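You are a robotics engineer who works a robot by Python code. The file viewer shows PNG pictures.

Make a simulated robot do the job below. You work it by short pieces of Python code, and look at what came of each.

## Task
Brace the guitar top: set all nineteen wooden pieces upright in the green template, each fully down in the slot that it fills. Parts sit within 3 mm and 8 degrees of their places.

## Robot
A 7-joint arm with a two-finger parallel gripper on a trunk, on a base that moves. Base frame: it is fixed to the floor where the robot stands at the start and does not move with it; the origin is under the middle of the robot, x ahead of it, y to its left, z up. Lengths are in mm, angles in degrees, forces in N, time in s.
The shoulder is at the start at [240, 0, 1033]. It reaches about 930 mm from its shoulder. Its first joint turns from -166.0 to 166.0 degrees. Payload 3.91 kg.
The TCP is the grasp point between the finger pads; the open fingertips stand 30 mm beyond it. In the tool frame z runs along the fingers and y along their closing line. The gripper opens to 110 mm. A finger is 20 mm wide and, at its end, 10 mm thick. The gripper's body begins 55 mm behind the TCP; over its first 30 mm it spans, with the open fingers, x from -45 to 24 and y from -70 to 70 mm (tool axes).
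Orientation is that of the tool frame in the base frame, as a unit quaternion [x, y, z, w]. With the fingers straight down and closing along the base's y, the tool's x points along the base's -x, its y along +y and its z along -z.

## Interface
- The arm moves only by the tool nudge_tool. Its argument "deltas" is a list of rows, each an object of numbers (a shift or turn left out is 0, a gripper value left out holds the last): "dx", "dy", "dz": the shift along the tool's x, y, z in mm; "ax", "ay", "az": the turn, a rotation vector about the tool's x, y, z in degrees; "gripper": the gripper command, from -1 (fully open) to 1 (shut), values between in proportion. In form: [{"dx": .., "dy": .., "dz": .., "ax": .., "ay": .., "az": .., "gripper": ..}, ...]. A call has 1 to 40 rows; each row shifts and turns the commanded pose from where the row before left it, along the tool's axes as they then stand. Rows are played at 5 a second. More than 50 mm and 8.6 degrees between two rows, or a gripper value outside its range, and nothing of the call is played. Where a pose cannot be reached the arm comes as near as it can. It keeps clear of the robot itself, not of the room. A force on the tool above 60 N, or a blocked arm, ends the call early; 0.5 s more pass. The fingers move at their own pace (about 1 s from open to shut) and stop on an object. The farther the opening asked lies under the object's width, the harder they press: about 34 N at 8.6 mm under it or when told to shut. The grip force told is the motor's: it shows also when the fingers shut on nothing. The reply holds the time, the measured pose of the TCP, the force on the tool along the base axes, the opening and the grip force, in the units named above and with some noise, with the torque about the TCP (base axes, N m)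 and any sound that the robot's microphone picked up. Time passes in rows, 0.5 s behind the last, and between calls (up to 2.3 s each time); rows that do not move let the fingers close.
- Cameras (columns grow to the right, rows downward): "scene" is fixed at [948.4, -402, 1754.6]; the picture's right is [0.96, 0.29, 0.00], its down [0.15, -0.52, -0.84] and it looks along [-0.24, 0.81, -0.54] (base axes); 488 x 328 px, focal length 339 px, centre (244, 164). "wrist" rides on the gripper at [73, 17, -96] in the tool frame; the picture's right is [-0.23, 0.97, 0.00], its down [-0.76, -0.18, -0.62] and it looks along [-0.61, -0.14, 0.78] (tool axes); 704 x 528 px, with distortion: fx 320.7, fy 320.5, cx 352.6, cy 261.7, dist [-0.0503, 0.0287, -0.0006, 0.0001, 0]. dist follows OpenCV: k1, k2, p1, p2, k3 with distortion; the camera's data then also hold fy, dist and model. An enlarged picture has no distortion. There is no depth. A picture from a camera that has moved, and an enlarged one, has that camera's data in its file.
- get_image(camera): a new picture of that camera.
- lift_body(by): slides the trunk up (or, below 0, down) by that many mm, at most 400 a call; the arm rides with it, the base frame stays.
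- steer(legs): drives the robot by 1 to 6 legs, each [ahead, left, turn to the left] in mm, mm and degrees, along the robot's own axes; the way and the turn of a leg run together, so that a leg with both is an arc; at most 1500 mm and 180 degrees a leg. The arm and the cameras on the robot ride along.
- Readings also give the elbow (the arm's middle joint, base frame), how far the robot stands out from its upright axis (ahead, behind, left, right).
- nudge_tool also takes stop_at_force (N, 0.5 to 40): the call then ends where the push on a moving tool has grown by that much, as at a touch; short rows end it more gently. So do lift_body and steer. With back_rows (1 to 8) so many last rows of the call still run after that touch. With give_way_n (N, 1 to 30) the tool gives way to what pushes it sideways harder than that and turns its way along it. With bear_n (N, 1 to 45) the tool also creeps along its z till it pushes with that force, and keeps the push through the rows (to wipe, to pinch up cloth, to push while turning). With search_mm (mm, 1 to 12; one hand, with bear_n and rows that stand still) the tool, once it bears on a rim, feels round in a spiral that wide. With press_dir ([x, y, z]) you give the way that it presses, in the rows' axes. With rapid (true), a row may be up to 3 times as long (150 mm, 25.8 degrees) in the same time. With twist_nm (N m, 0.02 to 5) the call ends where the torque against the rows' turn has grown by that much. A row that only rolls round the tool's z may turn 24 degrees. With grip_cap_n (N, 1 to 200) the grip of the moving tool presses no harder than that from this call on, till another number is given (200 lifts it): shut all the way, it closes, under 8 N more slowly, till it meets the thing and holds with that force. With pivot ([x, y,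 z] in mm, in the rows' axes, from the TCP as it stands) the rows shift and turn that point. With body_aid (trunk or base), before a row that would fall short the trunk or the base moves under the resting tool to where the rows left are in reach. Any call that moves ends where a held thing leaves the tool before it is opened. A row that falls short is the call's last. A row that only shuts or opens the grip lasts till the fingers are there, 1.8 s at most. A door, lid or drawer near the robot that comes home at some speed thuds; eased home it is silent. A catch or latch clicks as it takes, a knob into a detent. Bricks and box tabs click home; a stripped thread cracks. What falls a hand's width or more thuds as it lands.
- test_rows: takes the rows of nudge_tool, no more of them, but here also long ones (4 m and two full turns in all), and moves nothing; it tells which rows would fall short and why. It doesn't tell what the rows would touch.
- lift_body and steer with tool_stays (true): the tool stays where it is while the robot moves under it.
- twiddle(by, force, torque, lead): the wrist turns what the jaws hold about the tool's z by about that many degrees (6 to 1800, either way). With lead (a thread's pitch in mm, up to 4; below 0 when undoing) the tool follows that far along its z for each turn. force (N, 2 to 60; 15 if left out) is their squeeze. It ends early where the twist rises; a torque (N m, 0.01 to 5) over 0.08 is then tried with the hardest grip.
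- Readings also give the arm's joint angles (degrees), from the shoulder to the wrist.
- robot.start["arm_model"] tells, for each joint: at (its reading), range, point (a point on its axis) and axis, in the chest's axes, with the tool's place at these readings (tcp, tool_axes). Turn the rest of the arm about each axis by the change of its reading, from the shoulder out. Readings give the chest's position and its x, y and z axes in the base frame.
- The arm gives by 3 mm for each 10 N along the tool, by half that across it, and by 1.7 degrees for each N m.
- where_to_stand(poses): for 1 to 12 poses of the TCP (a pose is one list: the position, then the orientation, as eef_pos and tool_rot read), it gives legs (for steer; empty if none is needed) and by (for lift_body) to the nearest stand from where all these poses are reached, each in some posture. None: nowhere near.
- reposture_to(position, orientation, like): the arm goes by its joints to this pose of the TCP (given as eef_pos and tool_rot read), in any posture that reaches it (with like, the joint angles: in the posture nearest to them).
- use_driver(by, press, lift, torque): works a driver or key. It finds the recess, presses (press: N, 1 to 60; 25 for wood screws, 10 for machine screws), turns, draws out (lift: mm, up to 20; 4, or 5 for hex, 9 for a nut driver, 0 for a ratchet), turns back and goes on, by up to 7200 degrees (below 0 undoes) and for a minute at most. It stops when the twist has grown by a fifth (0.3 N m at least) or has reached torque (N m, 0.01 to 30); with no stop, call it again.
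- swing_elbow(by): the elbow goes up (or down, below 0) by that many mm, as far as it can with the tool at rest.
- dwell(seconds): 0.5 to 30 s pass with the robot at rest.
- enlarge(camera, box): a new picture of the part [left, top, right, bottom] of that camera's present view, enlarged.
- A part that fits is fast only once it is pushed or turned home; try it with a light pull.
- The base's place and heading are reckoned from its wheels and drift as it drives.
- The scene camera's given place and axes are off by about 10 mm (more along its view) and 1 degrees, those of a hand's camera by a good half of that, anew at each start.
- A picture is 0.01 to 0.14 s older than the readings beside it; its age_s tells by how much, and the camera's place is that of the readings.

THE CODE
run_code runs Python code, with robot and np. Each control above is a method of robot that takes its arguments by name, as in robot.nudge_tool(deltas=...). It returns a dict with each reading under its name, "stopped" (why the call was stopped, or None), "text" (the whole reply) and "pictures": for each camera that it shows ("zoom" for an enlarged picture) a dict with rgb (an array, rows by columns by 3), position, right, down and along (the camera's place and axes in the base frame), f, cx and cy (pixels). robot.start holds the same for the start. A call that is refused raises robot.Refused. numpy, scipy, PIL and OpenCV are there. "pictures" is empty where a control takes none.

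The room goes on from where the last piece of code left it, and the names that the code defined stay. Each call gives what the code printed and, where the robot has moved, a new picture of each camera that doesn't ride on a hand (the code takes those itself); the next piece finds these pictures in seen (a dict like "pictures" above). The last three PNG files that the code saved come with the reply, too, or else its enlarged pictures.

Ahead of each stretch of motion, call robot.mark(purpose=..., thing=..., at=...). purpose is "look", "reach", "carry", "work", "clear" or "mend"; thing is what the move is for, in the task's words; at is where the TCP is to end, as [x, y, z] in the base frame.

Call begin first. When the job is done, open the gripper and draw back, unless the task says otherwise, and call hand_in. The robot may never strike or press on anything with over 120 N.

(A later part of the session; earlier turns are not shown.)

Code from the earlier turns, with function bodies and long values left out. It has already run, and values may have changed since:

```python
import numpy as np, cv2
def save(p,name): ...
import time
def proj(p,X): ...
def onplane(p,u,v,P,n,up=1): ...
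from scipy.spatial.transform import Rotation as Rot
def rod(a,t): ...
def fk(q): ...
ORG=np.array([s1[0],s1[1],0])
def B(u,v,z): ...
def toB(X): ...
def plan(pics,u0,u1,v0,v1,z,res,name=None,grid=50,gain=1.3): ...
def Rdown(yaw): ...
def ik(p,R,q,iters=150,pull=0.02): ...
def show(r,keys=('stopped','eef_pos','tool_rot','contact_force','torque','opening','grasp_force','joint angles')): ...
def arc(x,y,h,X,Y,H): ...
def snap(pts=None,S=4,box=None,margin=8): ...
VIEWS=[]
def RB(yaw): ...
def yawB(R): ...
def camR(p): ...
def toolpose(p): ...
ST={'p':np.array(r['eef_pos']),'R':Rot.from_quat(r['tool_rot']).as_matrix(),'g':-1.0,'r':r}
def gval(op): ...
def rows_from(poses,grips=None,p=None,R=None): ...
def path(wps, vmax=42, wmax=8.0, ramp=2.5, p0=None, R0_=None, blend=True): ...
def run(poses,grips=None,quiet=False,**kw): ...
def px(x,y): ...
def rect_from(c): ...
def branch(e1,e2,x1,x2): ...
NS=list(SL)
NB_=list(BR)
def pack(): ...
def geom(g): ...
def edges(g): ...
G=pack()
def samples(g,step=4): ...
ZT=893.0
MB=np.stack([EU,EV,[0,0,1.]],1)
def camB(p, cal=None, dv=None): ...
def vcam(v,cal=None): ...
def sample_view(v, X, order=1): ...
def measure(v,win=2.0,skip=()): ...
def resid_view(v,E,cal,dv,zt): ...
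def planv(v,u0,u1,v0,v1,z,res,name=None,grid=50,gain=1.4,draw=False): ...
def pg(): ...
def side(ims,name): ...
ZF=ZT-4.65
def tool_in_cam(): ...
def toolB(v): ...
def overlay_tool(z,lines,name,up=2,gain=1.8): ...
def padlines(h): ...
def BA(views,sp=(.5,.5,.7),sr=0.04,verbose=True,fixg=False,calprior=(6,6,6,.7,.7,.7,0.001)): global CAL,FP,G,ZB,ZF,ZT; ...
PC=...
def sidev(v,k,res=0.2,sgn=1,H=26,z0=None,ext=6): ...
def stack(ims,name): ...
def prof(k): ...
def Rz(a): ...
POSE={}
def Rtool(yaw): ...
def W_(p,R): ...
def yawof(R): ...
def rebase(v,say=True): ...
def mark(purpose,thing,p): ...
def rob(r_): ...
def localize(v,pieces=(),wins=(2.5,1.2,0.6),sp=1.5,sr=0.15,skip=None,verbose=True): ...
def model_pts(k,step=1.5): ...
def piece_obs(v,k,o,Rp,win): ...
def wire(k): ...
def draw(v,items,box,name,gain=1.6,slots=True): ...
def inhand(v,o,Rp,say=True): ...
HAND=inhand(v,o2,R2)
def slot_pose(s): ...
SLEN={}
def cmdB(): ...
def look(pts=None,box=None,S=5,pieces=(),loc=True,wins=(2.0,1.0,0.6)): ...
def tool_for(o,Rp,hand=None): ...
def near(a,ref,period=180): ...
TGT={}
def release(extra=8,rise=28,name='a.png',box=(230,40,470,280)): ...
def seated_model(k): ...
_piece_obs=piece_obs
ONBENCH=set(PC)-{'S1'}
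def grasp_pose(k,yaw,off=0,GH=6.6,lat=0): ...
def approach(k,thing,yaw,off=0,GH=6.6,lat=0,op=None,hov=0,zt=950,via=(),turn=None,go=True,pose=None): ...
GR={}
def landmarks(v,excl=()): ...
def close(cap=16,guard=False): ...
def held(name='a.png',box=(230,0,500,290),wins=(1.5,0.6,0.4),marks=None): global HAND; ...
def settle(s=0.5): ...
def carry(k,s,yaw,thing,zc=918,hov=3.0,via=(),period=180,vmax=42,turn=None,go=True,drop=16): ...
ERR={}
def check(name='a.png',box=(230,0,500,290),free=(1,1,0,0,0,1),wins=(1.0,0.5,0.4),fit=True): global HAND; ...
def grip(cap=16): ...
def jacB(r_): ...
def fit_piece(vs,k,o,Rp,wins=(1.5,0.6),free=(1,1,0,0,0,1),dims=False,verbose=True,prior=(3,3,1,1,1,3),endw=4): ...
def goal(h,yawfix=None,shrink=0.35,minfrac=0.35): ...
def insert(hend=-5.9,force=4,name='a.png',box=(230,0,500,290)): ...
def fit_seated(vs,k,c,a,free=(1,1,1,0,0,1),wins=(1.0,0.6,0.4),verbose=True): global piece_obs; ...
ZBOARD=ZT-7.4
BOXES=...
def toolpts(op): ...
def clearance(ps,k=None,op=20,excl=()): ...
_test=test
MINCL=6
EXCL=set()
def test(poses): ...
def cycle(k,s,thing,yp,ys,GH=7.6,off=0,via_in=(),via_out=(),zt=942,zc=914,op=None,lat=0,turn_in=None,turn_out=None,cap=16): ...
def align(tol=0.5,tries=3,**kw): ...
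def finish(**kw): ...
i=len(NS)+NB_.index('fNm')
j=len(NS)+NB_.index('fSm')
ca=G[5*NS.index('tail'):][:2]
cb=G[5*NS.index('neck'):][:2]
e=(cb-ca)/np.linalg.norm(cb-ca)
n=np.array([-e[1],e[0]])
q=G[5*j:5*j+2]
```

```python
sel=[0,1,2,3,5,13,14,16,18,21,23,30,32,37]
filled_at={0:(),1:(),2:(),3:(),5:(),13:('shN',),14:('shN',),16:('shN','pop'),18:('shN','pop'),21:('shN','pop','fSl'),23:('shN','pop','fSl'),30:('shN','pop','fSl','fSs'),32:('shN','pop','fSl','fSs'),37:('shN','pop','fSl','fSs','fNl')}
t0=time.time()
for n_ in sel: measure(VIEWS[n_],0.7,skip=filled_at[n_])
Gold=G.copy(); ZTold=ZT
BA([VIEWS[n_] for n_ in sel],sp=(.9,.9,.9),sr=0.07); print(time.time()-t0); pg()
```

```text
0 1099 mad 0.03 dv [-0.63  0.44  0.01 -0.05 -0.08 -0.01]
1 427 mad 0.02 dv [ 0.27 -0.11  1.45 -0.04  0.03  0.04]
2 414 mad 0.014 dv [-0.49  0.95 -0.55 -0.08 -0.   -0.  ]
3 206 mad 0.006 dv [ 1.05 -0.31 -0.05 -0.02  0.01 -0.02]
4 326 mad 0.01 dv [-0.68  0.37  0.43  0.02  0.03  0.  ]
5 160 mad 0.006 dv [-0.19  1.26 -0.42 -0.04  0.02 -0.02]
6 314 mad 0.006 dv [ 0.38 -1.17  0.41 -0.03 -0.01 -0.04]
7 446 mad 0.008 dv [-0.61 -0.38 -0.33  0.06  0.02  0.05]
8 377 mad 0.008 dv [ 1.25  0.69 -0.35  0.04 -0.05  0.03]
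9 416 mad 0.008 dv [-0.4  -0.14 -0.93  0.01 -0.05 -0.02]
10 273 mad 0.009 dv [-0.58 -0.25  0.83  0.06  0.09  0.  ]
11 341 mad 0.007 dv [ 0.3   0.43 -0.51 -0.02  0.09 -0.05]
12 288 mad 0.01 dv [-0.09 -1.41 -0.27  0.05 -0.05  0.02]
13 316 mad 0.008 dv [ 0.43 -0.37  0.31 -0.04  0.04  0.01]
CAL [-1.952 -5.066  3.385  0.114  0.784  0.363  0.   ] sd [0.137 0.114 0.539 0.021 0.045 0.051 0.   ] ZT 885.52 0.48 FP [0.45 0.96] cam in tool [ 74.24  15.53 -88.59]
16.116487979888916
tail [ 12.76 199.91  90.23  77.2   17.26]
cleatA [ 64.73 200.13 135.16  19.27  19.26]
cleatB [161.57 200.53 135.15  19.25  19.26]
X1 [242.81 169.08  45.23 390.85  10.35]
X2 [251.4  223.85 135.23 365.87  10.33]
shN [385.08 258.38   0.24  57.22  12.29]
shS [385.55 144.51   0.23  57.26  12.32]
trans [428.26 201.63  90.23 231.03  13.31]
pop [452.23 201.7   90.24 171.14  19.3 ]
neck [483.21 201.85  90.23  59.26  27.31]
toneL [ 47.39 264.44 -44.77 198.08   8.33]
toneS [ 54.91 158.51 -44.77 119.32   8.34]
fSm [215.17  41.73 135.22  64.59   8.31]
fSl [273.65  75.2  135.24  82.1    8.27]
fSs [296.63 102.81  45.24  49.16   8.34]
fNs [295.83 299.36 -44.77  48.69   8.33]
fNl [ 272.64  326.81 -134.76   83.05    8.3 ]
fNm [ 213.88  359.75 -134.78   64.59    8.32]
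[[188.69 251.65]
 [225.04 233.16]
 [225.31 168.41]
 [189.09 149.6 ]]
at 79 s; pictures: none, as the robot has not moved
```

```python
for s in NB_: slot_pose(s)
print(SLEN)
for k in ['S1','S2','POP','F4','F1','F5','F3','F6','F2','T1','T2','TR','X1','X2']: PC[k][3]*=1.0012; PC[k][4]+=0.03
zs=[]
for k in sorted(ONBENCH):
    o,Rp=POSE[k]; POSE[k]=fit_piece(VIEWS[1:4],k,o+[-0.4,0.5,0],Rp,wins=(1.0,0.5),free=(1,1,1,0,0,1),dims=True,endw=1); zs.append(POSE[k][0][2])
print(np.round(zs,2)); ZB=float(np.median(zs)); print(ZB,ZT-ZB)
for k in sorted(ONBENCH):
    o,Rp=POSE[k]; o=o.copy(); o[2]=ZB; POSE[k]=fit_piece(VIEWS[1:4],k,o,Rp,wins=(0.6,0.4),endw=1,verbose=False)
for k,s,ids in [('S1','shN',[13,14,16,30,37]),('POP','pop',[16,30,37]),('F4','fSl',[21,23,30,37]),('F5','fSs',[30,32,37])]:
    fit_seated([VIEWS[i] for i in ids],k,*slot_pose(s))
p,R=toolB(VIEWS[37]); rebase(VIEWS[37])
```

```text
{'toneL': 211.07, 'toneS': 131.13, 'fSm': 75.24, 'fSl': 93.19, 'fSs': 59.25, 'fNs': 59.27, 'fNl': 93.23, 'fNm': 75.24}
  F2 o [595.89 344.51 860.25] yaw 83.53 inl [(102, 105, 0.0), (51, 51, 0.0), (10, 10, 0.04), (30, 30, -0.02)] ('dL,dW', array([0.06, 0.03]))
  F3 o [745.63 268.1  861.54] yaw 78.60 inl [(62, 62, 0.02), (37, 37, 0.01), (10, 10, 0.0), (10, 10, 0.0)] ('dL,dW', array([-0.16, -0.05]))
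  F6 o [757.26  65.64 860.26] yaw 116.70 inl [(108, 108, 0.0), (48, 48, 0.0), (23, 23, 0.0), (10, 10, -0.02)] ('dL,dW', array([ 0.01, -0.05]))
  S2 o [759.8  192.33 859.88] yaw 93.51 inl [(70, 70, 0.02), (32, 32, -0.0), (20, 20, -0.0), (10, 10, 0.0)] ('dL,dW', array([0.29, 0.04]))
  T1 o [671.26 179.63 859.93] yaw 90.65 inl [(426, 426, 0.01), (205, 205, 0.0), (10, 10, -0.0), (10, 10, -0.0)] ('dL,dW', array([0.49, 0.01]))
  T2 o [637.61 304.96 860.13] yaw 97.81 inl [(254, 256, -0.01), (106, 106, -0.01), (1, 1, -0.09), (20, 20, 0.01)] ('dL,dW', array([ 0.33, -0.01]))
  TR o [645.34 109.83 860.35] yaw 90.24 inl [(607, 610, -0.0), (271, 272, 0.0), (29, 29, 0.0), (9, 9, 0.01)] ('dL,dW', array([0.05, 0.04]))
  X1 o [794.33 215.72 861.63] yaw 90.20 inl [(202, 203, 0.0), (106, 106, -0.0), (0, 0, None), (0, 0, None)] ('dL,dW', array([ 0.  , -0.08]))
  X2 o [707.98 219.96 859.64] yaw 91.93 inl [(349, 349, 0.0), (144, 144, -0.01), (0, 0, None), (0, 0, None)] ('dL,dW', array([ 0.  , -0.01]))
[860.25 861.54 860.26 859.88 859.93 860.13 860.35 861.63 859.64]
860.2477854701377 25.275569900773576
  S1 o [385.32 257.84 881.11] yaw 0.43 inl [(68, 81, -0.07), (81, 81, -0.07), (0, 0, None), (12, 20, -0.06)] 
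  seated S1 : along, across, above floor [ 0.24 -0.55  0.24] rot [0.   0.   0.19]
  POP o [452.23 201.6  881.44] yaw 90.26 inl [(137, 140, 0.0), (0, 15, -0.36), (0, 0, None), (11, 20, -0.04)] 
  seated POP : along, across, above floor [-0.1   0.01  0.56] rot [0.   0.   0.02]
  F4 o [241.26 107.87 881.19] yaw 135.24 inl [(120, 120, -0.03), (161, 179, -0.02), (0, 0, None), (32, 33, -0.04)] 
  seated F4 : along, across, above floor [-0.59 -0.39  0.32] rot [ 0.  0. -0.]
  F5 o [317.9  124.13 881.21] yaw 45.36 inl [(33, 37, -0.05), (73, 74, -0.01), (9, 10, 0.02), (16, 16, 0.08)] 
  seated F5 : along, across, above floor [ 0.49 -0.09  0.34] rot [0.   0.   0.12]
  tool [238.2  294.27 948.57] yaw 45.15 vs cmd [-0.42  0.57  0.08] [0.02 0.03 0.01] dv [ 0.43 -0.37  0.31 -0.04  0.04  0.01]
at 79 s; pictures: none, as the robot has not moved
```

```python
ZF=ZT-4.35
def toolplan(v,x0,x1,y0,y1,z,res=0.06,gain=1.7):
    pt,Rt=toolB(v); yy,xx=np.meshgrid(np.arange(y0,y1,res),np.arange(x1,x0,-res))
    X=pt+np.stack([xx,yy,np.full(xx.shape,z)],-1)@Rt.T
    im=np.ascontiguousarray(np.clip(np.nan_to_num(sample_view(v,X))*gain,0,255).astype(np.uint8))
    for x in np.arange(np.ceil(x0/5)*5,x1,5):
        cv2.putText(im,str(int(x)),(2,int((x1-x)/res)),0,0.4,(255,255,255),1)
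        for y in (-5,0,5): cv2.drawMarker(im,(int(round((y-y0)/res)),int(round((x1-x)/res))),(0,255,255),cv2.MARKER_CROSS,5,1)
    return im
side([toolplan(VIEWS[i],-12,50,-7,7,z) for i,z in [(17,33.8),(18,33.8),(22,37.2),(23,37.2),(31,36.3),(32,36.3)]],'a.png')
```

```text
at 79 s; pictures: a.png
```

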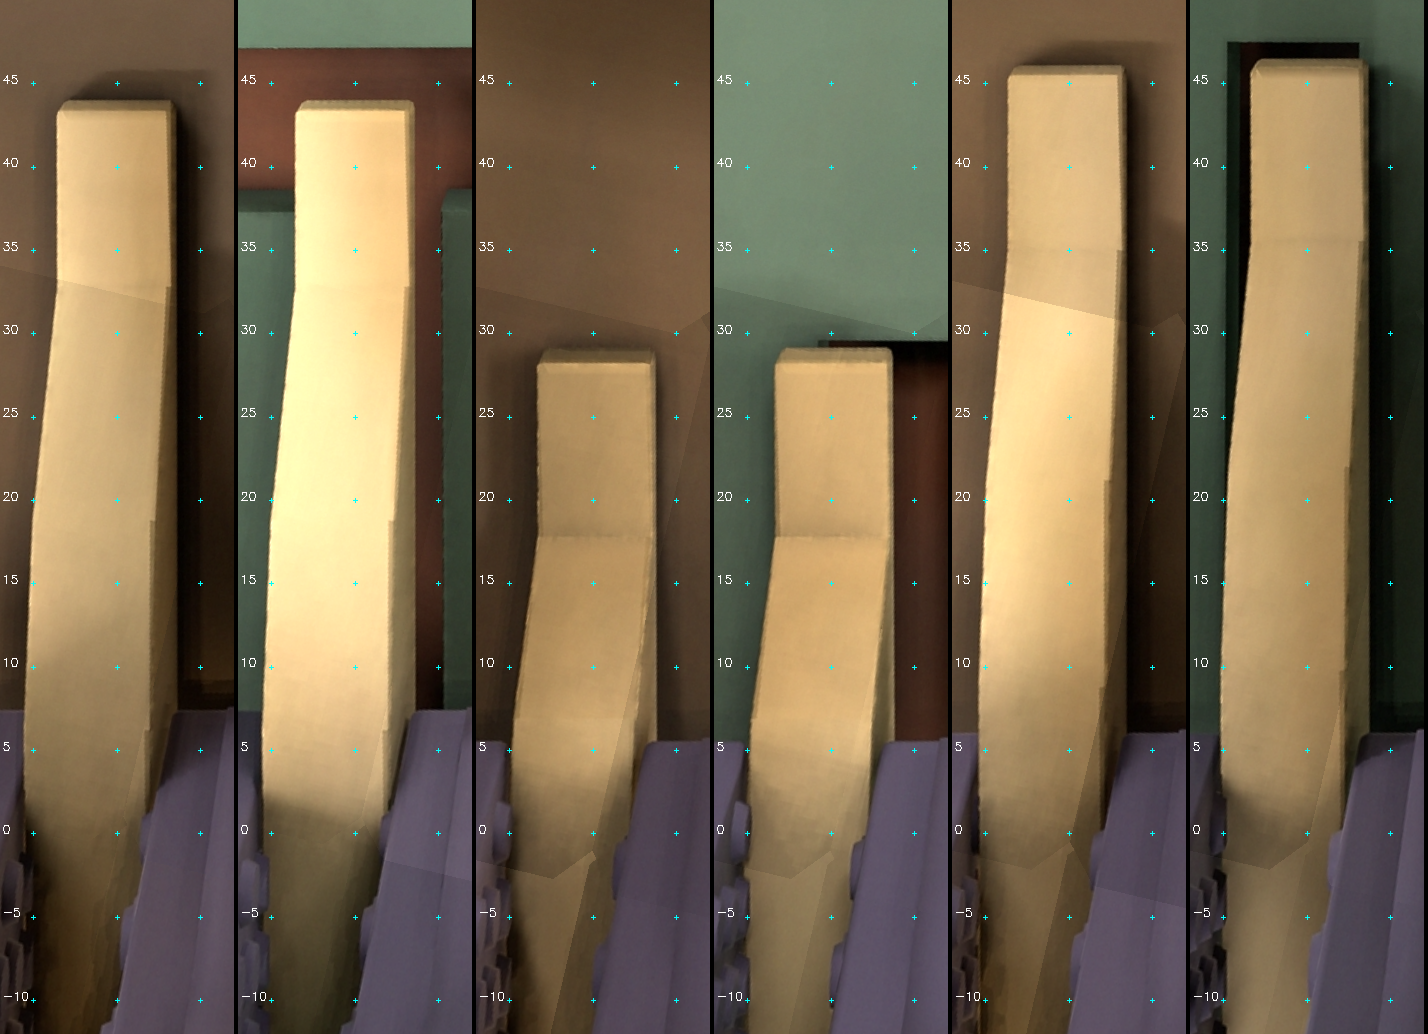

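```python
cycle('F2','fNm','middle finger brace',84,45,GH=6.0,via_in=[(430,305)],via_out=[(430,305)])
```

```text
clearance {'TB': 201.3, 'NB': 32.9, 'wall': 185.8, 'cab': 19.9}
n=12 t=82.1 stop=None B=[596.3 341.6 893.7] yaw=83.3 err=[ 0.4 -2.9 -2.5] rerr=[ 0.07  0.09 -0.24] F=[0.1, -0.6, -0.9] op=21.5 gf=0.0 q=[3.3, 100.7, -97.8, 57.2, -76.7, 89.2, 14.7] elb=[ 612.  -21. 1093.] chestz=1033.3
n=1 t=83.4 stop=None B=[596.4 341.6 893.6] yaw=83.3 err=[ 0.5 -2.9 -2.6] rerr=[ 0.07  0.09 -0.24] F=[0.3, -0.7, 0.0] op=6.3 gf=18.9 q=[3.3, 100.7, -97.8, 57.3, -76.8, 89.2, 14.7] elb=[ 612.  -21. 1093.] chestz=1033.2
  loc dv [-0.76 -0.42  1.58  0.17 -0.06  0.09] sd [0.06 0.07 0.06 0.02 0.01 0.01] inl [(6, 6), (289, 295), (0, 3), (61, 71), (47, 63), (190, 190), (107, 112)] mad 0.059
  tool [595.68 342.66 894.74] yaw 83.20 vs cmd [-0.21 -1.84 -1.51] [ 0.3   0.06 -0.31] dv [-0.76 -0.42  1.58  0.17 -0.06  0.09]
  by survey: x in hand 1.86, was off sideways -0.01
  F2 o [595.71 344.57 860.25] yaw 83.01 inl [(30, 36, 0.02), (24, 29, 0.05), (10, 10, 0.0), (0, 0, None)] 
  in hand [ 1.72 -0.14 34.5 ] [-0.09 -0.29  0.19]
  clearance {'TB': 223.1, 'NB': 20.6, 'wall': 185.8, 'cab': 21.0}
n=20 t=87.5 stop=None B=[187.5 330.  924.7] yaw=45.9 err=[ 1.3 -1.6  0.7] rerr=[-0.4  -0.03  0.48] F=[-0.3, 0.6, -0.2] op=6.3 gf=18.7 q=[-29.5, 106.9, -100.8, 65.1, -70.2, 87.7, 91.6] elb=[ 427.   60. 1132.] chestz=1033.2
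  loc dv [-1.46 -0.64 -0.2   0.01  0.02  0.01] sd [0.09 0.04 0.05 0.01 0.02 0.01] inl [(209, 210)] mad 0.008
  F2 o [188.93 332.02 890.33] yaw 45.71 inl [(38, 40, 0.01), (26, 30, 0.06), (10, 10, 0.0), (0, 0, None)] 
  in hand [ 1.77 -0.1  34.5 ] [-0.09 -0.29  0.04]
  tool [187.77 330.61 924.83] yaw 45.75 vs cmd [ 1.58 -0.95  0.82] [-0.18  0.14  0.34] dv [-1.46 -0.64 -0.2   0.01  0.02  0.01]
  off along, across, up [ 0.36 -1.83  4.81] rot [-0.02  0.22  0.49] across at ends [-1.51 -2.15] WORST 2.15
  loc dv [ 0.77 -0.95 -0.32  0.03 -0.04  0.02] sd [0.11 0.05 0.06 0.01 0.03 0.02] inl [(192, 192)] mad 0.008
  F2 o [187.64 333.64 887.52] yaw 45.22 inl [(39, 40, 0.01), (25, 29, 0.05), (10, 10, 0.0), (0, 0, None)] 
  in hand [ 1.78 -0.1  34.5 ] [-0.09 -0.29  0.04]
  tool [186.47 332.25 922.02] yaw 45.26 vs cmd [-0.04  0.79 -0.41] [-0.01 -0.01 -0.12] dv [ 0.77 -0.95 -0.32  0.03 -0.04  0.02]
  off along, across, up [0.6  0.23 2.  ] rot [-0.03  0.23  0.  ] across at ends [0.23 0.23] WORST 0.60
  loc dv [ 0.86 -0.92 -0.39  0.03 -0.04  0.01] sd [0.11 0.05 0.06 0.01 0.03 0.02] inl [(192, 192)] mad 0.007
  F2 o [187.72 333.69 887.45] yaw 45.22 inl [(37, 39, 0.01), (25, 29, 0.04), (10, 10, 0.0), (0, 0, None)] 
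  in hand [ 1.77 -0.1  34.5 ] [-0.09 -0.29  0.03]
  tool [186.55 332.29 921.95] yaw 45.25 vs cmd [0.2  0.31 0.52] [ 0.01  0.   -0.  ] dv [ 0.86 -0.92 -0.39  0.03 -0.04  0.01]
  off along, across, up [0.69 0.2  1.92] rot [-0.03  0.23  0.  ] across at ends [0.21 0.2 ] WORST 0.69
  loc dv [ 0.77 -0.96 -0.33  0.03 -0.04  0.01] sd [0.11 0.05 0.06 0.01 0.03 0.02] inl [(193, 193)] mad 0.007
  F2 o [187.53 333.13 887.02] yaw 45.23 inl [(38, 40, 0.01), (26, 30, 0.04), (10, 10, 0.0), (0, 0, None)] 
  in hand [ 1.77 -0.11 34.5 ] [-0.09 -0.29  0.02]
  tool [186.36 331.75 921.51] yaw 45.25 vs cmd [-0.02 -0.22  0.09] [-0.    0.01 -0.  ] dv [ 0.77 -0.96 -0.33  0.03 -0.04  0.01]
  off along, across, up [ 0.16 -0.04  1.49] rot [-0.02  0.23  0.01] across at ends [-0.04 -0.05] WORST 0.16
n=6 t=92.0 stop=stopped in row 6: the force on the tool changed by as much as was asked; the commanded pose now lies on the row's line, as far along as the tool got B=[184.7 331.3 916.2] yaw=45.2 err=[-1.6 -0.4  2.1] rerr=[-0.09 -0.04 -0.04] F=[1.7, -0.5, 0.1] op=6.3 gf=18.6 q=[-29.8, 106.3, -101.2, 65.0, -70.5, 87.1, 92.1] elb=[ 430.   63. 1126.] chestz=1033.2
  loc dv [ 0.22 -0.51  0.1  -0.   -0.08 -0.08] sd [0.09 0.04 0.07 0.02 0.02 0.02] inl [(184, 184)] mad 0.007
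  tool [186.35 331.67 916.55] yaw 45.25 vs cmd [1.67 0.34 0.35] [0.09 0.01 0.03] dv [ 0.22 -0.51  0.1  -0.   -0.08 -0.08]
  off along, across, up [ 0.1  -0.09 -3.47] rot [-0.03  0.24  0.  ] across at ends [-0.09 -0.09] WORST 0.10
n=5 t=94.0 stop=None B=[186.1 331.2 944.8] yaw=45.2 err=[-0.2 -0.5  0.3] rerr=[-0.08 -0.04 -0.03] F=[-0.1, -0.6, 0.2] op=15.3 gf=0.1 q=[-30.1, 108.2, -100.0, 63.5, -69.3, 89.5, 91.4] elb=[ 425.   62. 1138.] chestz=1033.2
  loc dv [-0.04 -0.72  0.16 -0.06 -0.04 -0.03] sd [0.06 0.04 0.05 0.01 0.01 0.01] inl [(305, 305)] mad 0.007
  tool [186.67 331.67 944.72] yaw 45.25 vs cmd [ 0.32 -0.    0.18] [0.01 0.02 0.  ] dv [-0.04 -0.72  0.16 -0.06 -0.04 -0.03]
  F2 o [187.47 332.99 881.26] yaw 45.32 inl [(48, 48, -0.01), (13, 18, -0.16), (0, 0, None), (10, 10, 0.02)] 
  seated F2 : along, across, above floor [ 0.02 -0.1   0.09] rot [0.  0.  0.1]
at 94 s; pictures: scene, a.png, b.png, c.png
```

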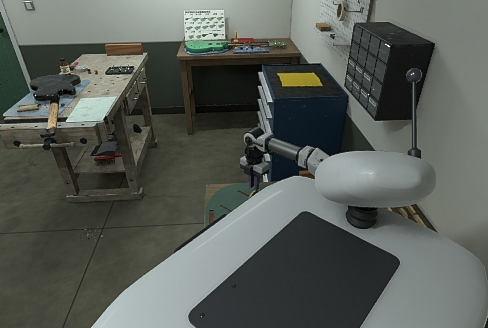

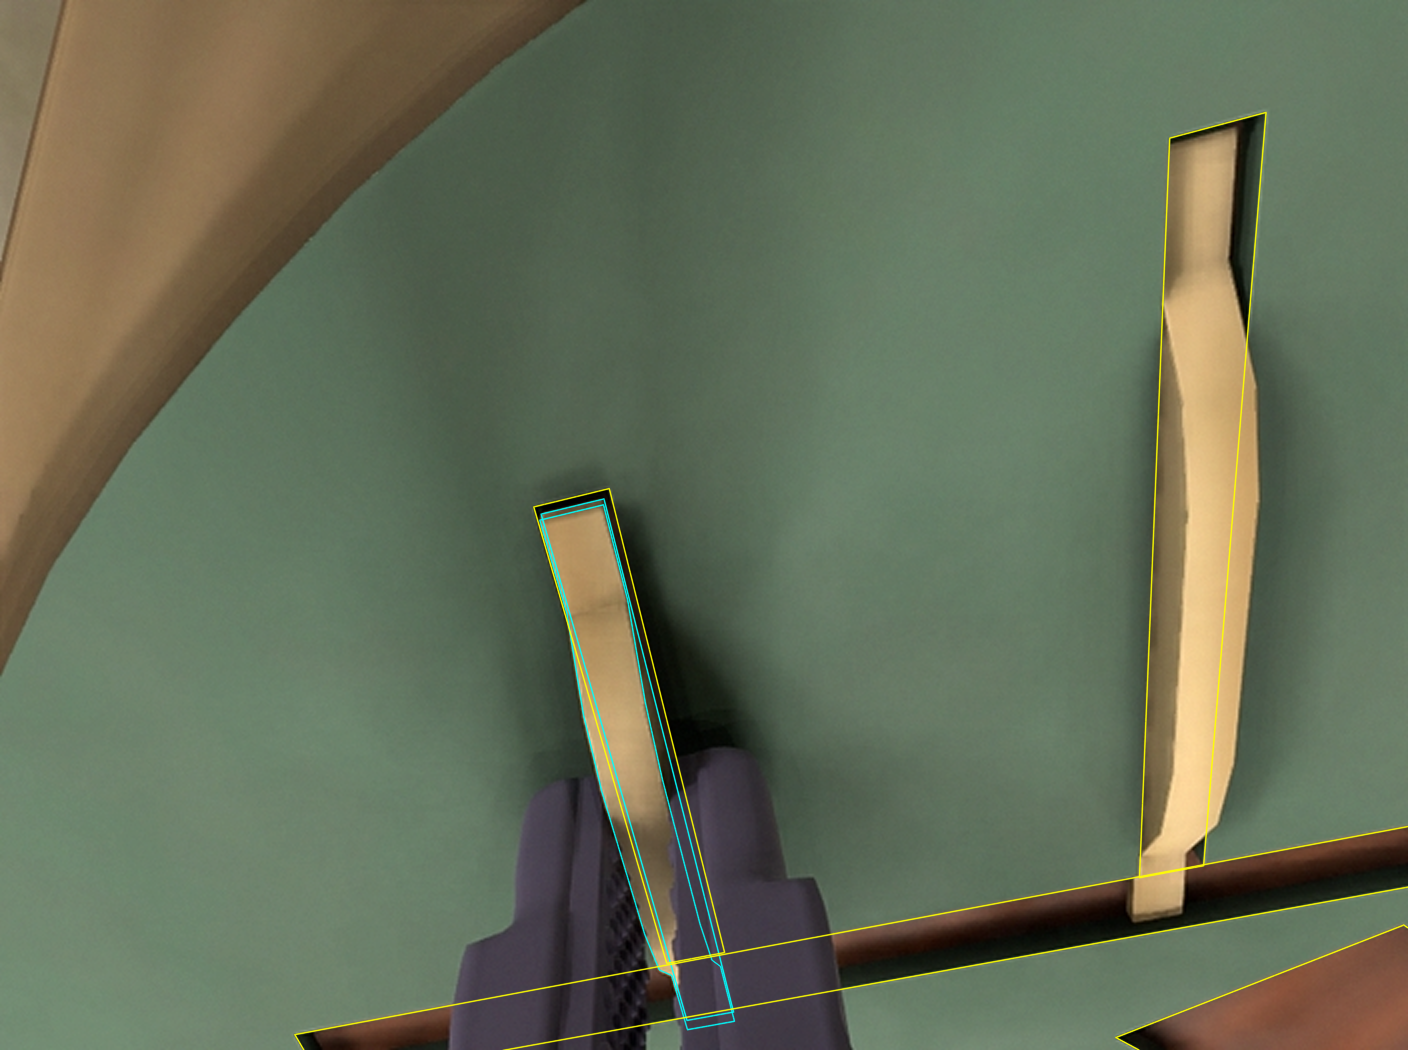

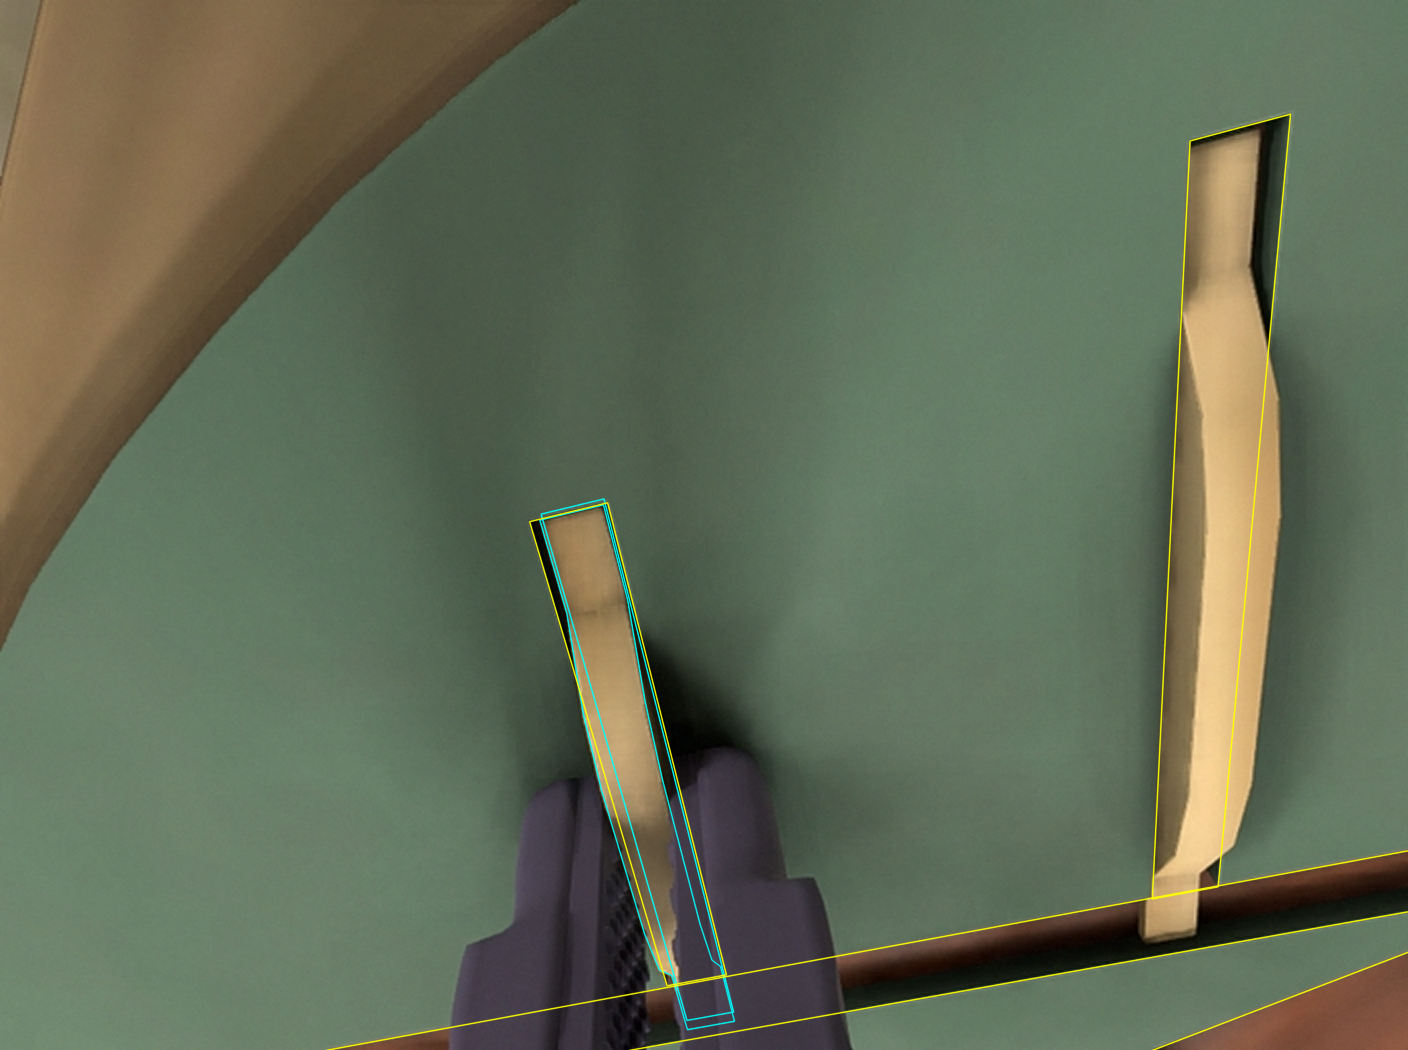

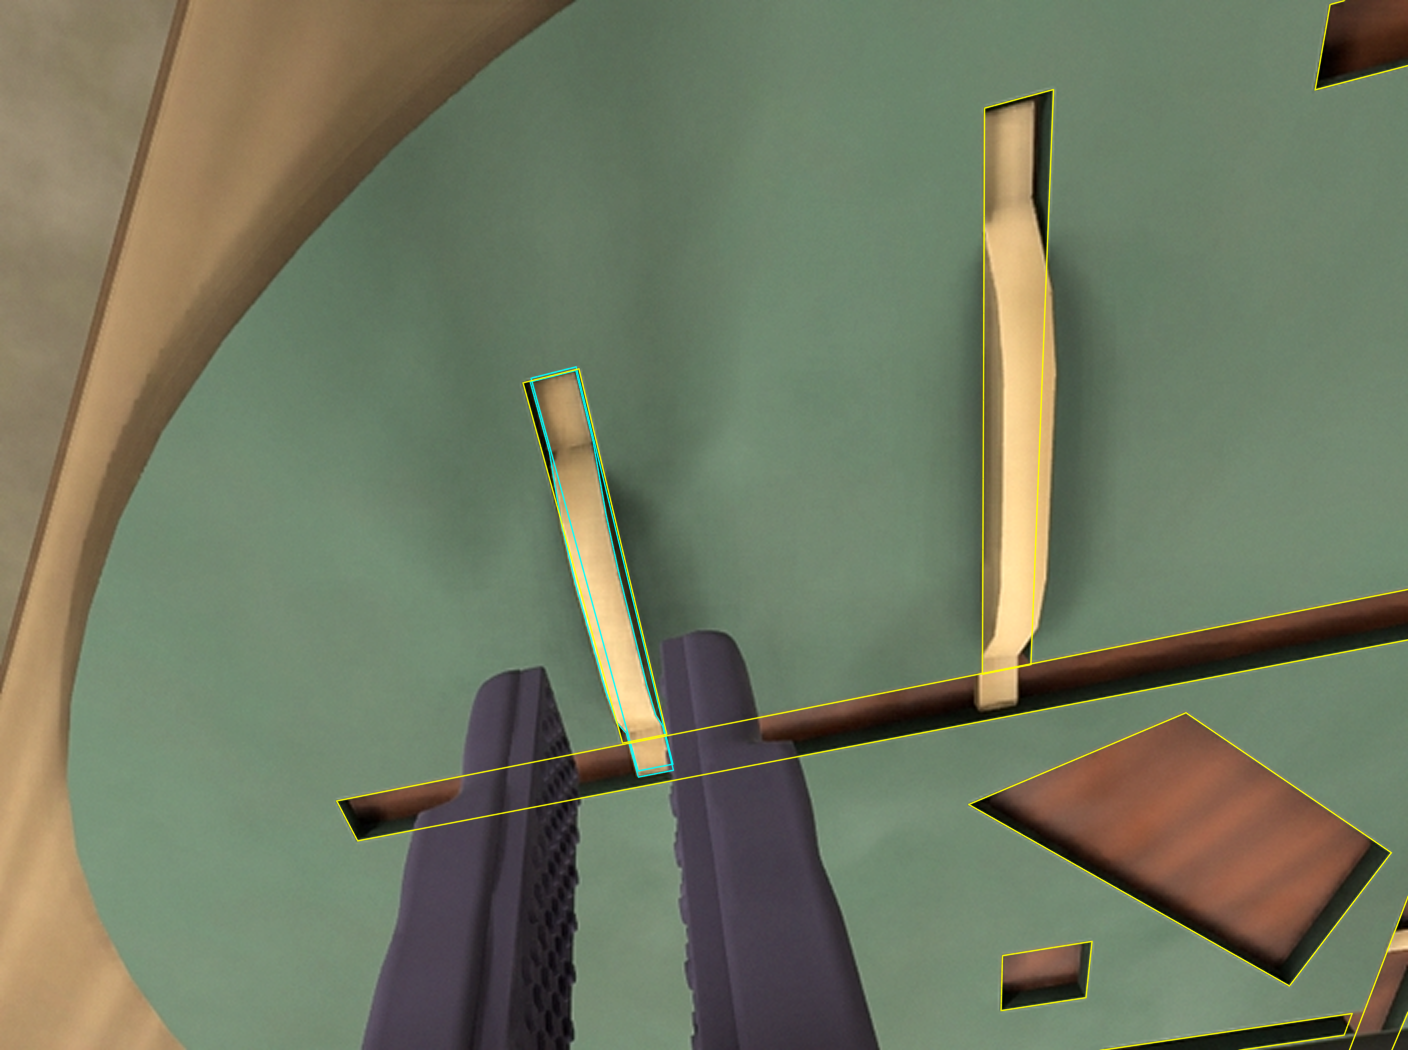

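```python
_carry=carry
BIAS=np.array([-0.9,1.1,-0.5])
def carry(k,s,yaw,thing,zc=918,hov=4.0,via=(),period=180,vmax=42,turn=None,go=True,drop=16,bias=None):
    c,a=slot_pose(s) if isinstance(s,str) else s; a=near(a,yaw,period); TGT.update(k=k,s=s,c=c,a=a,thing=thing)
    p0,R0_=cmdB(); t,Rh=HAND
    ph,Rhv=tool_for([c[0],c[1],ZT+hov],Rz(a)); ph=ph+(BIAS if bias is None else bias); zt=zc+t[2]
    mark('carry',thing,tool_for([c[0],c[1],ZF],Rz(a))[0])
    y0=yawof(R0_); y1=yawof(Rhv); dy=(y1-y0+180)%360-180
    if turn is not None: dy=near(dy,turn,360)
    pts=[p0[:2]]+[np.array(q[:2],float) for q in via]+[ph[:2]]; cum=np.r_[0,np.cumsum([np.linalg.norm(pts[i+1]-pts[i]) for i in range(len(pts)-1)])]
    d0=(pts[1]-pts[0])/np.linalg.norm(pts[1]-pts[0]); d1=(pts[-1]-pts[-2])/np.linalg.norm(pts[-1]-pts[-2])
    wp=[(np.r_[p0[:2],p0[2]+max(min(24,(zt-p0[2])*0.55),10)],R0_),(np.r_[p0[:2]+d0*12,zt-4],Rtool(y0+dy*0.02))]
    for i,q in enumerate(via): wp.append((np.r_[q[:2],(q[2]+t[2]) if len(q)>2 else zt+4],Rtool(y0+dy*cum[i+1]/cum[-1])))
    if not via: wp.append((np.r_[(p0[:2]+ph[:2])/2,zt+6],Rtool(y0+dy*0.5)))
    wp+=[(np.r_[ph[:2]-d1*10,max(zt-2,ph[2]+drop+8)],Rtool(y0+dy*0.99)),(ph+[0,0,drop],Rhv)]
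    ps=path([W_(*w) for w in wp],vmax=vmax)
    ps=ps+[W_(ph+[0,0,drop*f],Rhv) for f in (0.6,0.25,0.06,0,0,0)]
    tx=test(ps)
    if 'every row' not in tx or not go: print(tx); return None
    return run(ps)
def align(tol=0.58,tries=3,**kw):
    for i in range(tries):
        if ERR['worst']<=tol: return True
        h0=ERR['e'][2]; h1=max(h0*0.5,min(1.4,h0-0.1))
        g=W_(*goal(h1)); run([W_(*goal(h0-0.6*(h0-h1))),g,g,g],quiet=True); check(**kw)
    return ERR['worst']<=tol+0.05
def finish(**kw):
    if not align(name='a.png',**kw): print('NOT ALIGNED'); return False
    v=insert(name='b.png')
    if ERR['e'][2]>-2.5: print('NOT DOWN'); return False
    v=release(name='c.png',box=(230,0,530,340)); return True
cycle('T2','toneS','short tone bar',98,135,GH=6.3,off=1,via_in=[(430,285)],via_out=[(400,220)])
```

```text
clearance {'TB': 208.6, 'NB': 48.1, 'wall': 141.0, 'cab': 32.8}
n=15 t=97.5 stop=None B=[637.3 306.  895.7] yaw=97.8 err=[-0.1  0.1 -0.8] rerr=[-0.06 -0.1  -0.02] F=[-0.2, -0.1, 0.6] op=21.0 gf=0.0 q=[11.1, 100.7, -95.9, 63.5, -77.9, 89.7, -1.2] elb=[ 646.  -57. 1096.] chestz=1033.3
n=1 t=98.8 stop=None B=[637.4 306.1 895.6] yaw=97.7 err=[-0.1  0.2 -0.9] rerr=[-0.06 -0.1  -0.12] F=[0.7, 0.0, 0.5] op=6.1 gf=19.5 q=[11.1, 100.7, -95.9, 63.5, -77.9, 89.7, -1.2] elb=[ 646.  -57. 1096.] chestz=1033.2
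  loc dv [ 2.06 -1.07  0.48  0.15  0.18  0.03] sd [0.06 0.1  0.09 0.04 0.01 0.02] inl [(2, 3), (312, 315), (84, 120), (15, 32), (39, 105), (78, 91)] mad 0.143
  tool [638.17 305.69 897.14] yaw 97.73 vs cmd [ 0.73 -0.16  0.59] [ 0.11  0.13 -0.1 ] dv [ 2.06 -1.07  0.48  0.15  0.18  0.03]
  by survey: x in hand -0.74, was off sideways -0.70
  T2 o [638.32 303.68 860.25] yaw 97.75 inl [(51, 52, 0.03), (41, 57, 0.06), (10, 10, -0.0), (0, 0, None)] 
  in hand [-2.09 -0.05 36.89] [-0.12 -0.13 -0.02]
  clearance {'TB': 78.9, 'NB': 58.4, 'wall': 140.0, 'cab': 33.6}
n=24 t=103.7 stop=None B=[ 97.2 115.1 924.2] yaw=135.1 err=[-2.   0.2 -1.7] rerr=[-0.19 -0.23 -0.14] F=[-0.4, 0.6, 0.0] op=6.1 gf=19.4 q=[-25.1, 107.0, -88.7, 106.1, -73.0, 86.5, 40.6] elb=[ 455.   54. 1138.] chestz=1033.0
  loc dv [ 0.32 -0.36 -0.32 -0.01 -0.07 -0.02] sd [0.03 0.07 0.06 0.02 0.01 0.01] inl [(247, 248)] mad 0.012
  T2 o [ 98.86 113.38 887.36] yaw 135.01 inl [(49, 49, 0.03), (41, 57, 0.07), (10, 10, -0.0), (0, 0, None)] 
  in hand [-2.07 -0.04 36.89] [-0.12 -0.13 -0.  ]
  tool [ 97.57 115.05 924.25] yaw 135.01 vs cmd [-1.65  0.12 -1.67] [-0.29  0.05 -0.2 ] dv [ 0.32 -0.36 -0.32 -0.01 -0.07 -0.02]
  off along, across, up [2.58 1.09 1.84] rot [ 0.24  0.17 -0.22] across at ends [0.84 1.33] WORST 2.59
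  loc dv [ 1.12 -0.28 -0.32  0.   -0.01  0.06] sd [0.03 0.06 0.05 0.02 0.01 0.01] inl [(249, 250)] mad 0.012
  T2 o [100.8  112.23 887.44] yaw 135.02 inl [(49, 49, 0.03), (41, 57, 0.07), (10, 10, -0.0), (0, 0, None)] 
  in hand [-2.05 -0.04 36.89] [-0.12 -0.13 -0.  ]
  tool [ 99.52 113.88 924.33] yaw 135.02 vs cmd [-0.32 -0.25  0.52] [ 0.01 -0.01 -0.09] dv [ 1.12 -0.28 -0.32  0.   -0.01  0.06]
  off along, across, up [0.4  0.54 1.92] rot [ 0.23  0.17 -0.21] across at ends [0.3  0.78] WORST 0.78
  loc dv [ 1.58 -1.15 -2.   -0.06 -0.06  0.04] sd [0.03 0.06 0.05 0.02 0.01 0.01] inl [(245, 248)] mad 0.012
  T2 o [101.78 112.16 886.37] yaw 135.51 inl [(49, 49, 0.03), (41, 58, 0.06), (10, 10, -0.0), (0, 0, None)] 
  in hand [-2.05 -0.04 36.89] [-0.12 -0.13  0.  ]
  tool [100.48 113.8  923.26] yaw 135.51 vs cmd [ 0.65 -0.13 -0.55] [ 0.   -0.    0.41] dv [ 1.58 -1.15 -2.   -0.06 -0.06  0.04]
  off along, across, up [-0.35 -0.1   0.85] rot [0.22 0.17 0.28] across at ends [ 0.22 -0.42] WORST 0.42
n=6 t=106.9 stop=None B=[ 98.5 114.1 917.4] yaw=135.0 err=[-1.9  0.2  0.9] rerr=[-0.03 -0.15 -0.4 ] F=[-0.6, 0.7, 2.2] op=6.1 gf=19.3 q=[-24.8, 106.6, -89.1, 106.8, -73.6, 85.9, 40.8] elb=[ 456.   52. 1136.] chestz=1033.0
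  loc dv [ 1.16 -0.51  0.41 -0.03  0.01  0.08] sd [0.03 0.06 0.05 0.02 0.01 0.01] inl [(234, 237)] mad 0.011
  tool [ 99.72 114.15 918.14] yaw 135.02 vs cmd [-0.66  0.28  1.63] [ 0.01  0.02 -0.33] dv [ 1.16 -0.51  0.41 -0.03  0.01  0.08]
  off along, across, up [ 0.45  0.22 -4.27] rot [ 0.23  0.15 -0.21] across at ends [-0.02  0.45] WORST 0.46
n=5 t=108.7 stop=None B=[100.  112.1 944.2] yaw=135.0 err=[-0.4 -1.8 -0.3] rerr=[-0.01 -0.04 -0.4 ] F=[-0.1, 0.1, 0.4] op=15.1 gf=0.1 q=[-24.6, 108.5, -86.6, 105.7, -71.0, 88.0, 40.2] elb=[ 455.   51. 1150.] chestz=1033.0
  loc dv [ 0.98 -0.16 -0.13  0.01  0.03 -0.06] sd [0.03 0.07 0.07 0.02 0.01 0.01] inl [(281, 283)] mad 0.011
  tool [ 99.54 113.28 945.56] yaw 135.01 vs cmd [-0.84 -0.58  1.05] [ 0.02  0.06 -0.34] dv [ 0.98 -0.16 -0.13  0.01  0.03 -0.06]
  T2 o [101.43 111.75 879.72] yaw 135.09 inl [(84, 85, -0.01), (33, 33, -0.14), (0, 0, None), (2, 2, 0.06)] 
  seated T2 : along, across, above floor [-0.39  0.44 -1.46] rot [ 0.    0.   -0.14]
at 109 s; pictures: scene, a.png, b.png, c.png
```

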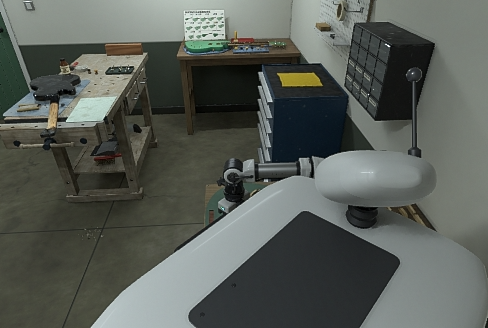

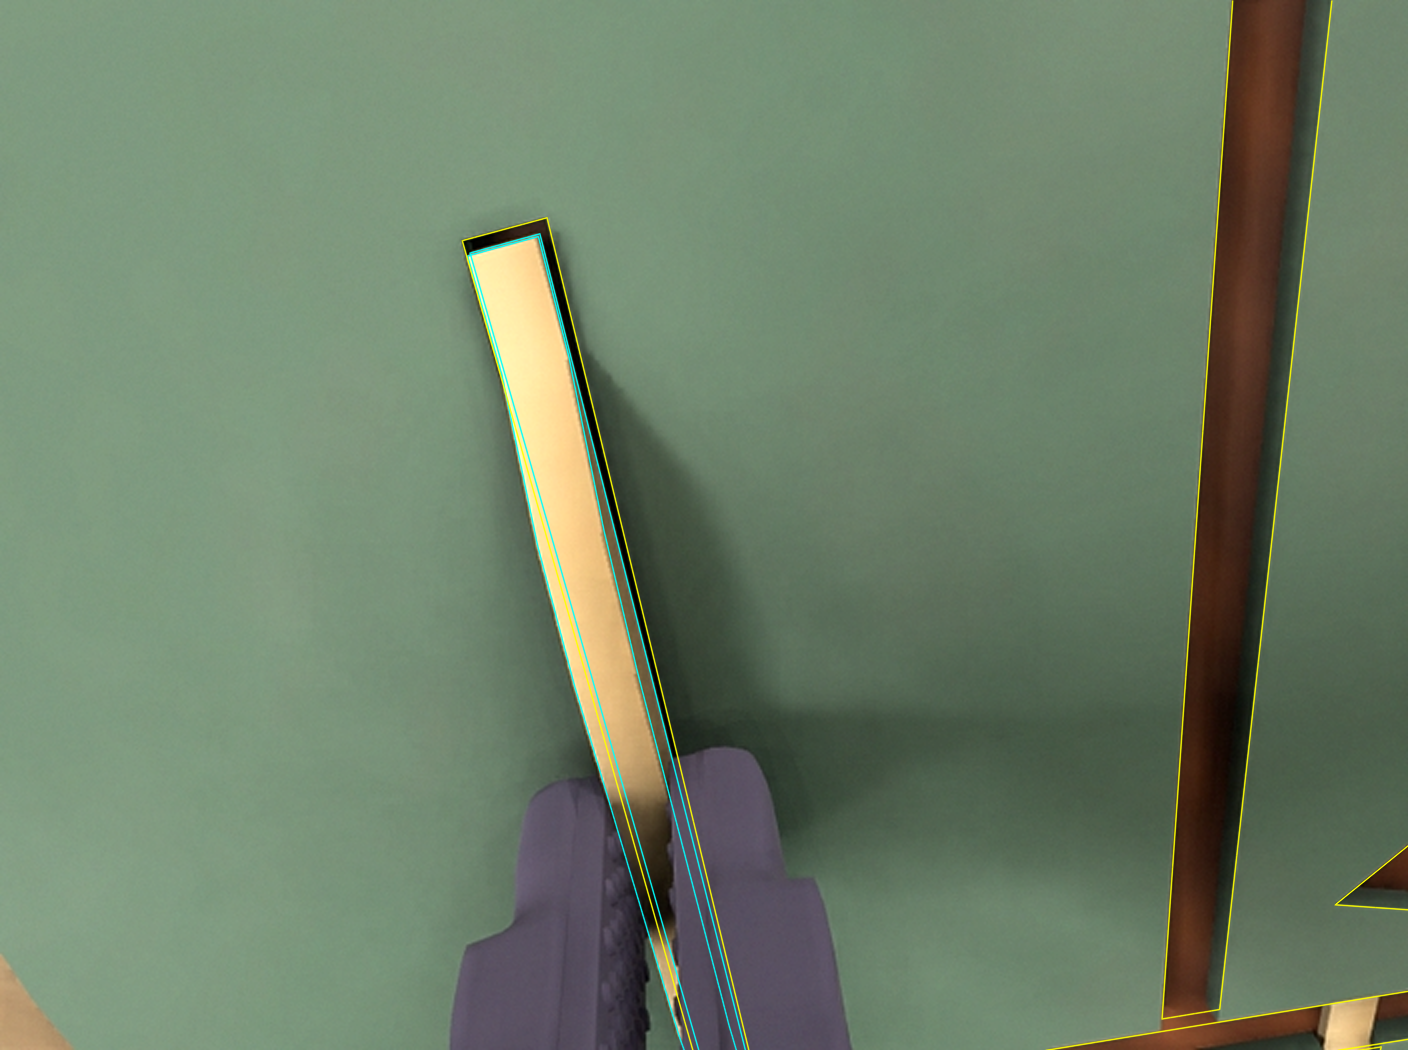

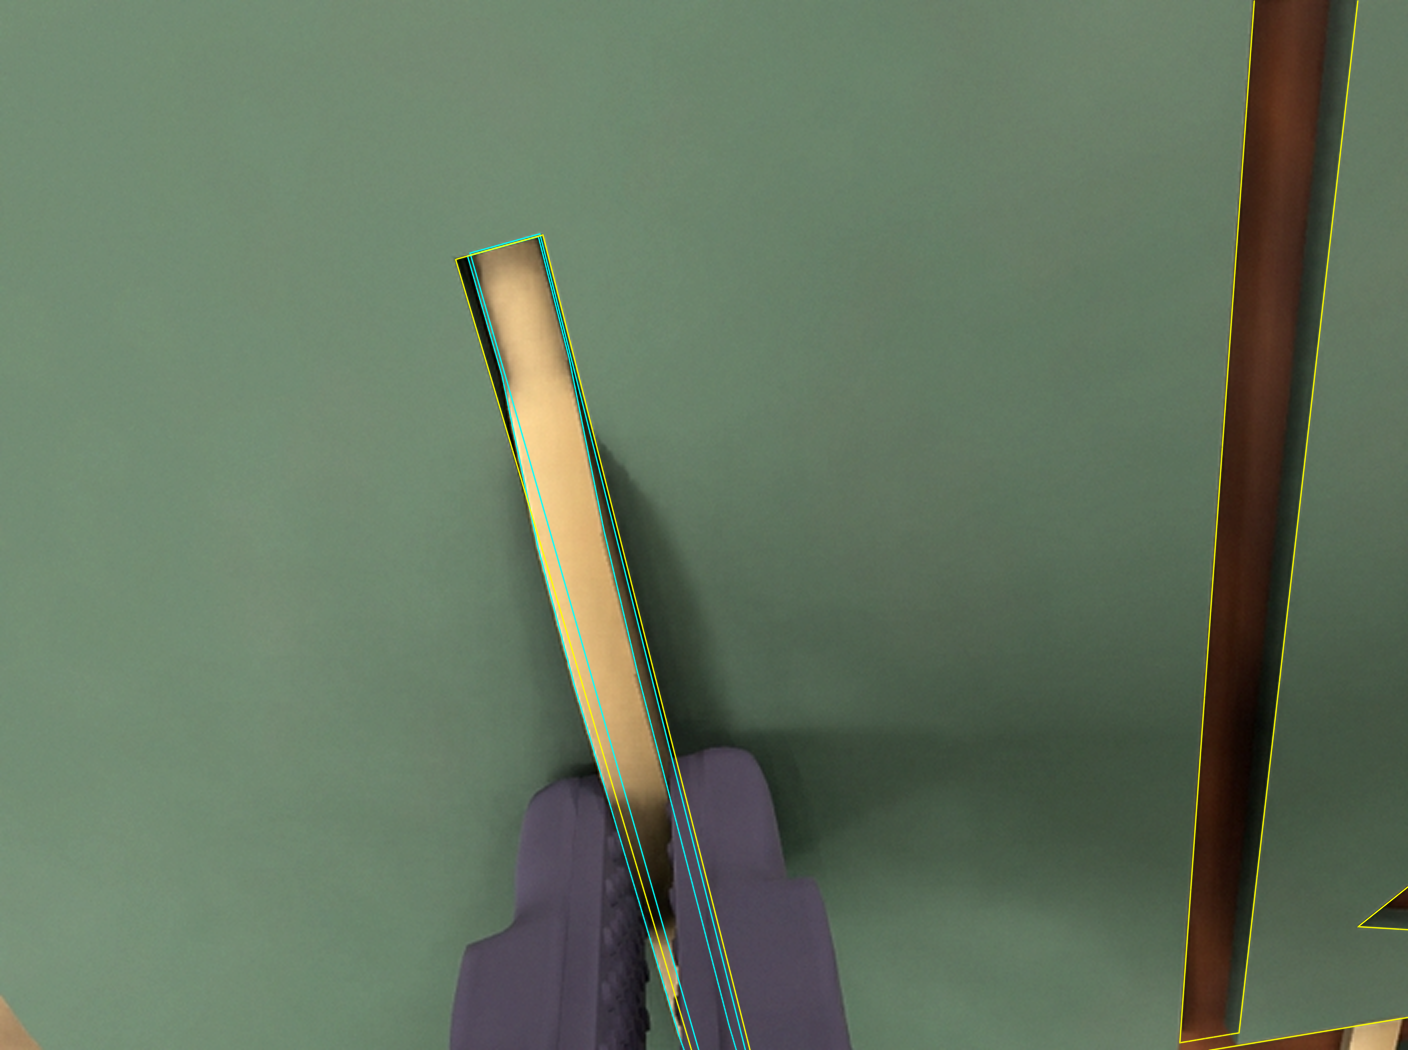

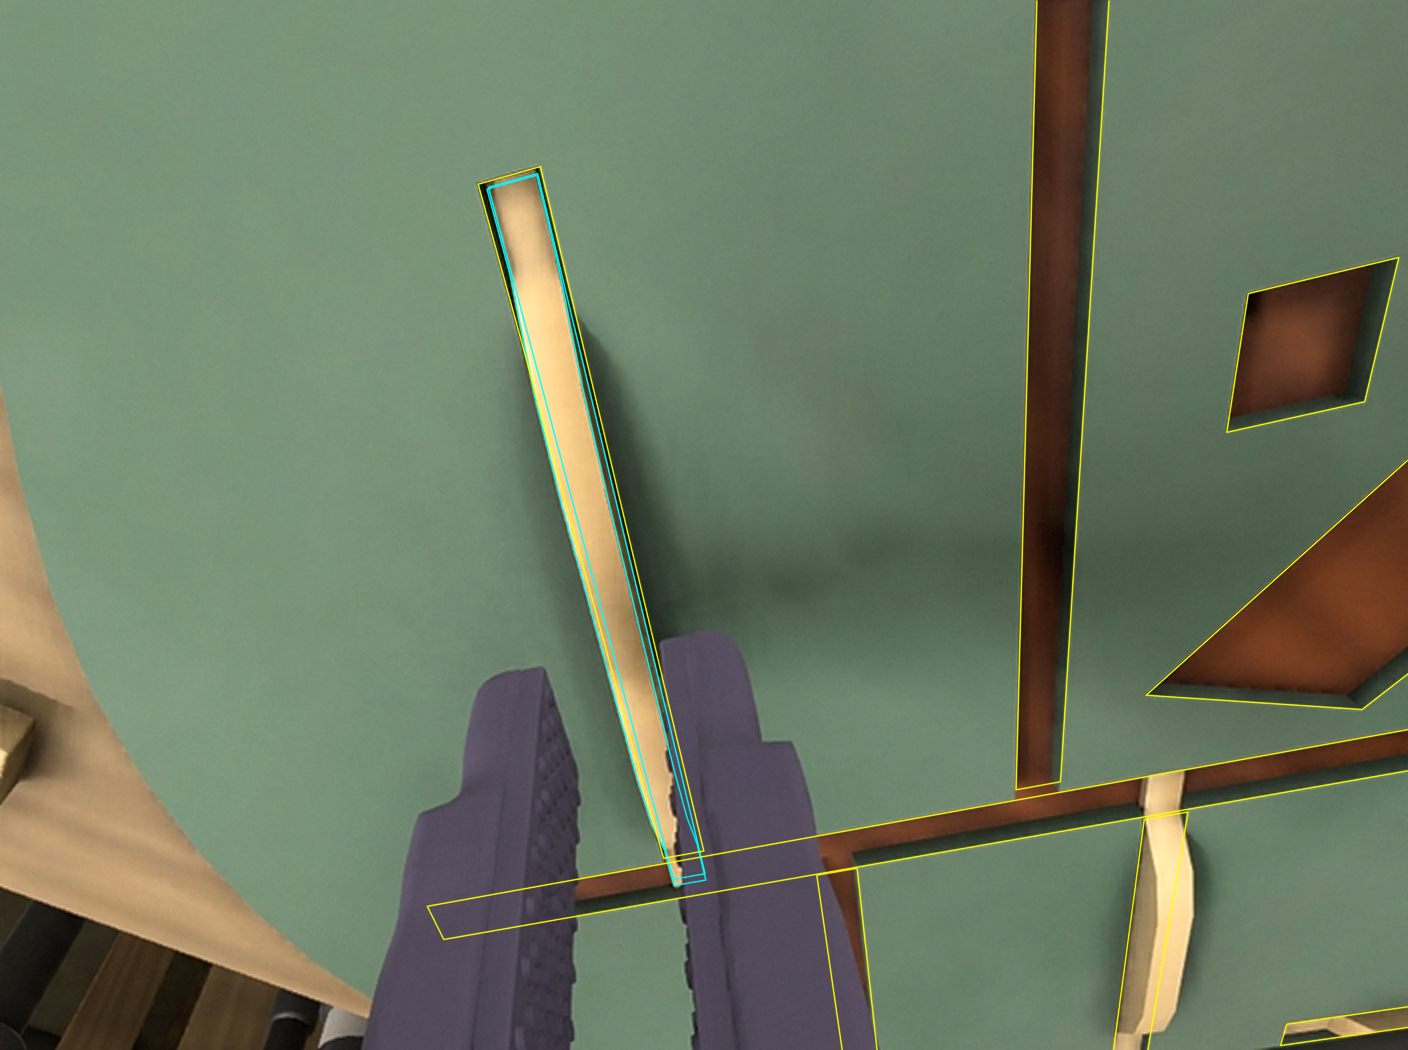

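```python
BIAS=np.zeros(3)
v=VIEWS[-1]; print(vcam(v)[0])
ZBOARD=ZT-7.3
side([planv(v,-15,45,0,60,ZBOARD,0.1,grid=10,gain=1.7),planv(VIEWS[2],715,775,-25,35,ZB,0.1,grid=10,gain=1.7)],'a.png')
planv(VIEWS[1],375,500,-20,60,ZBOARD,0.1,'b.png',grid=10,gain=1.5); print(vcam(VIEWS[1])[0],vcam(VIEWS[2])[0])
save(v['base'],'c.png')
```

```text
[  58.43072138  177.14006747 1034.07319534]
[ 315.29994465  191.92578381 1198.55297817] [ 593.87250781  310.35120838 1123.24605051]
at 109 s; pictures: a.png, b.png, c.png
```

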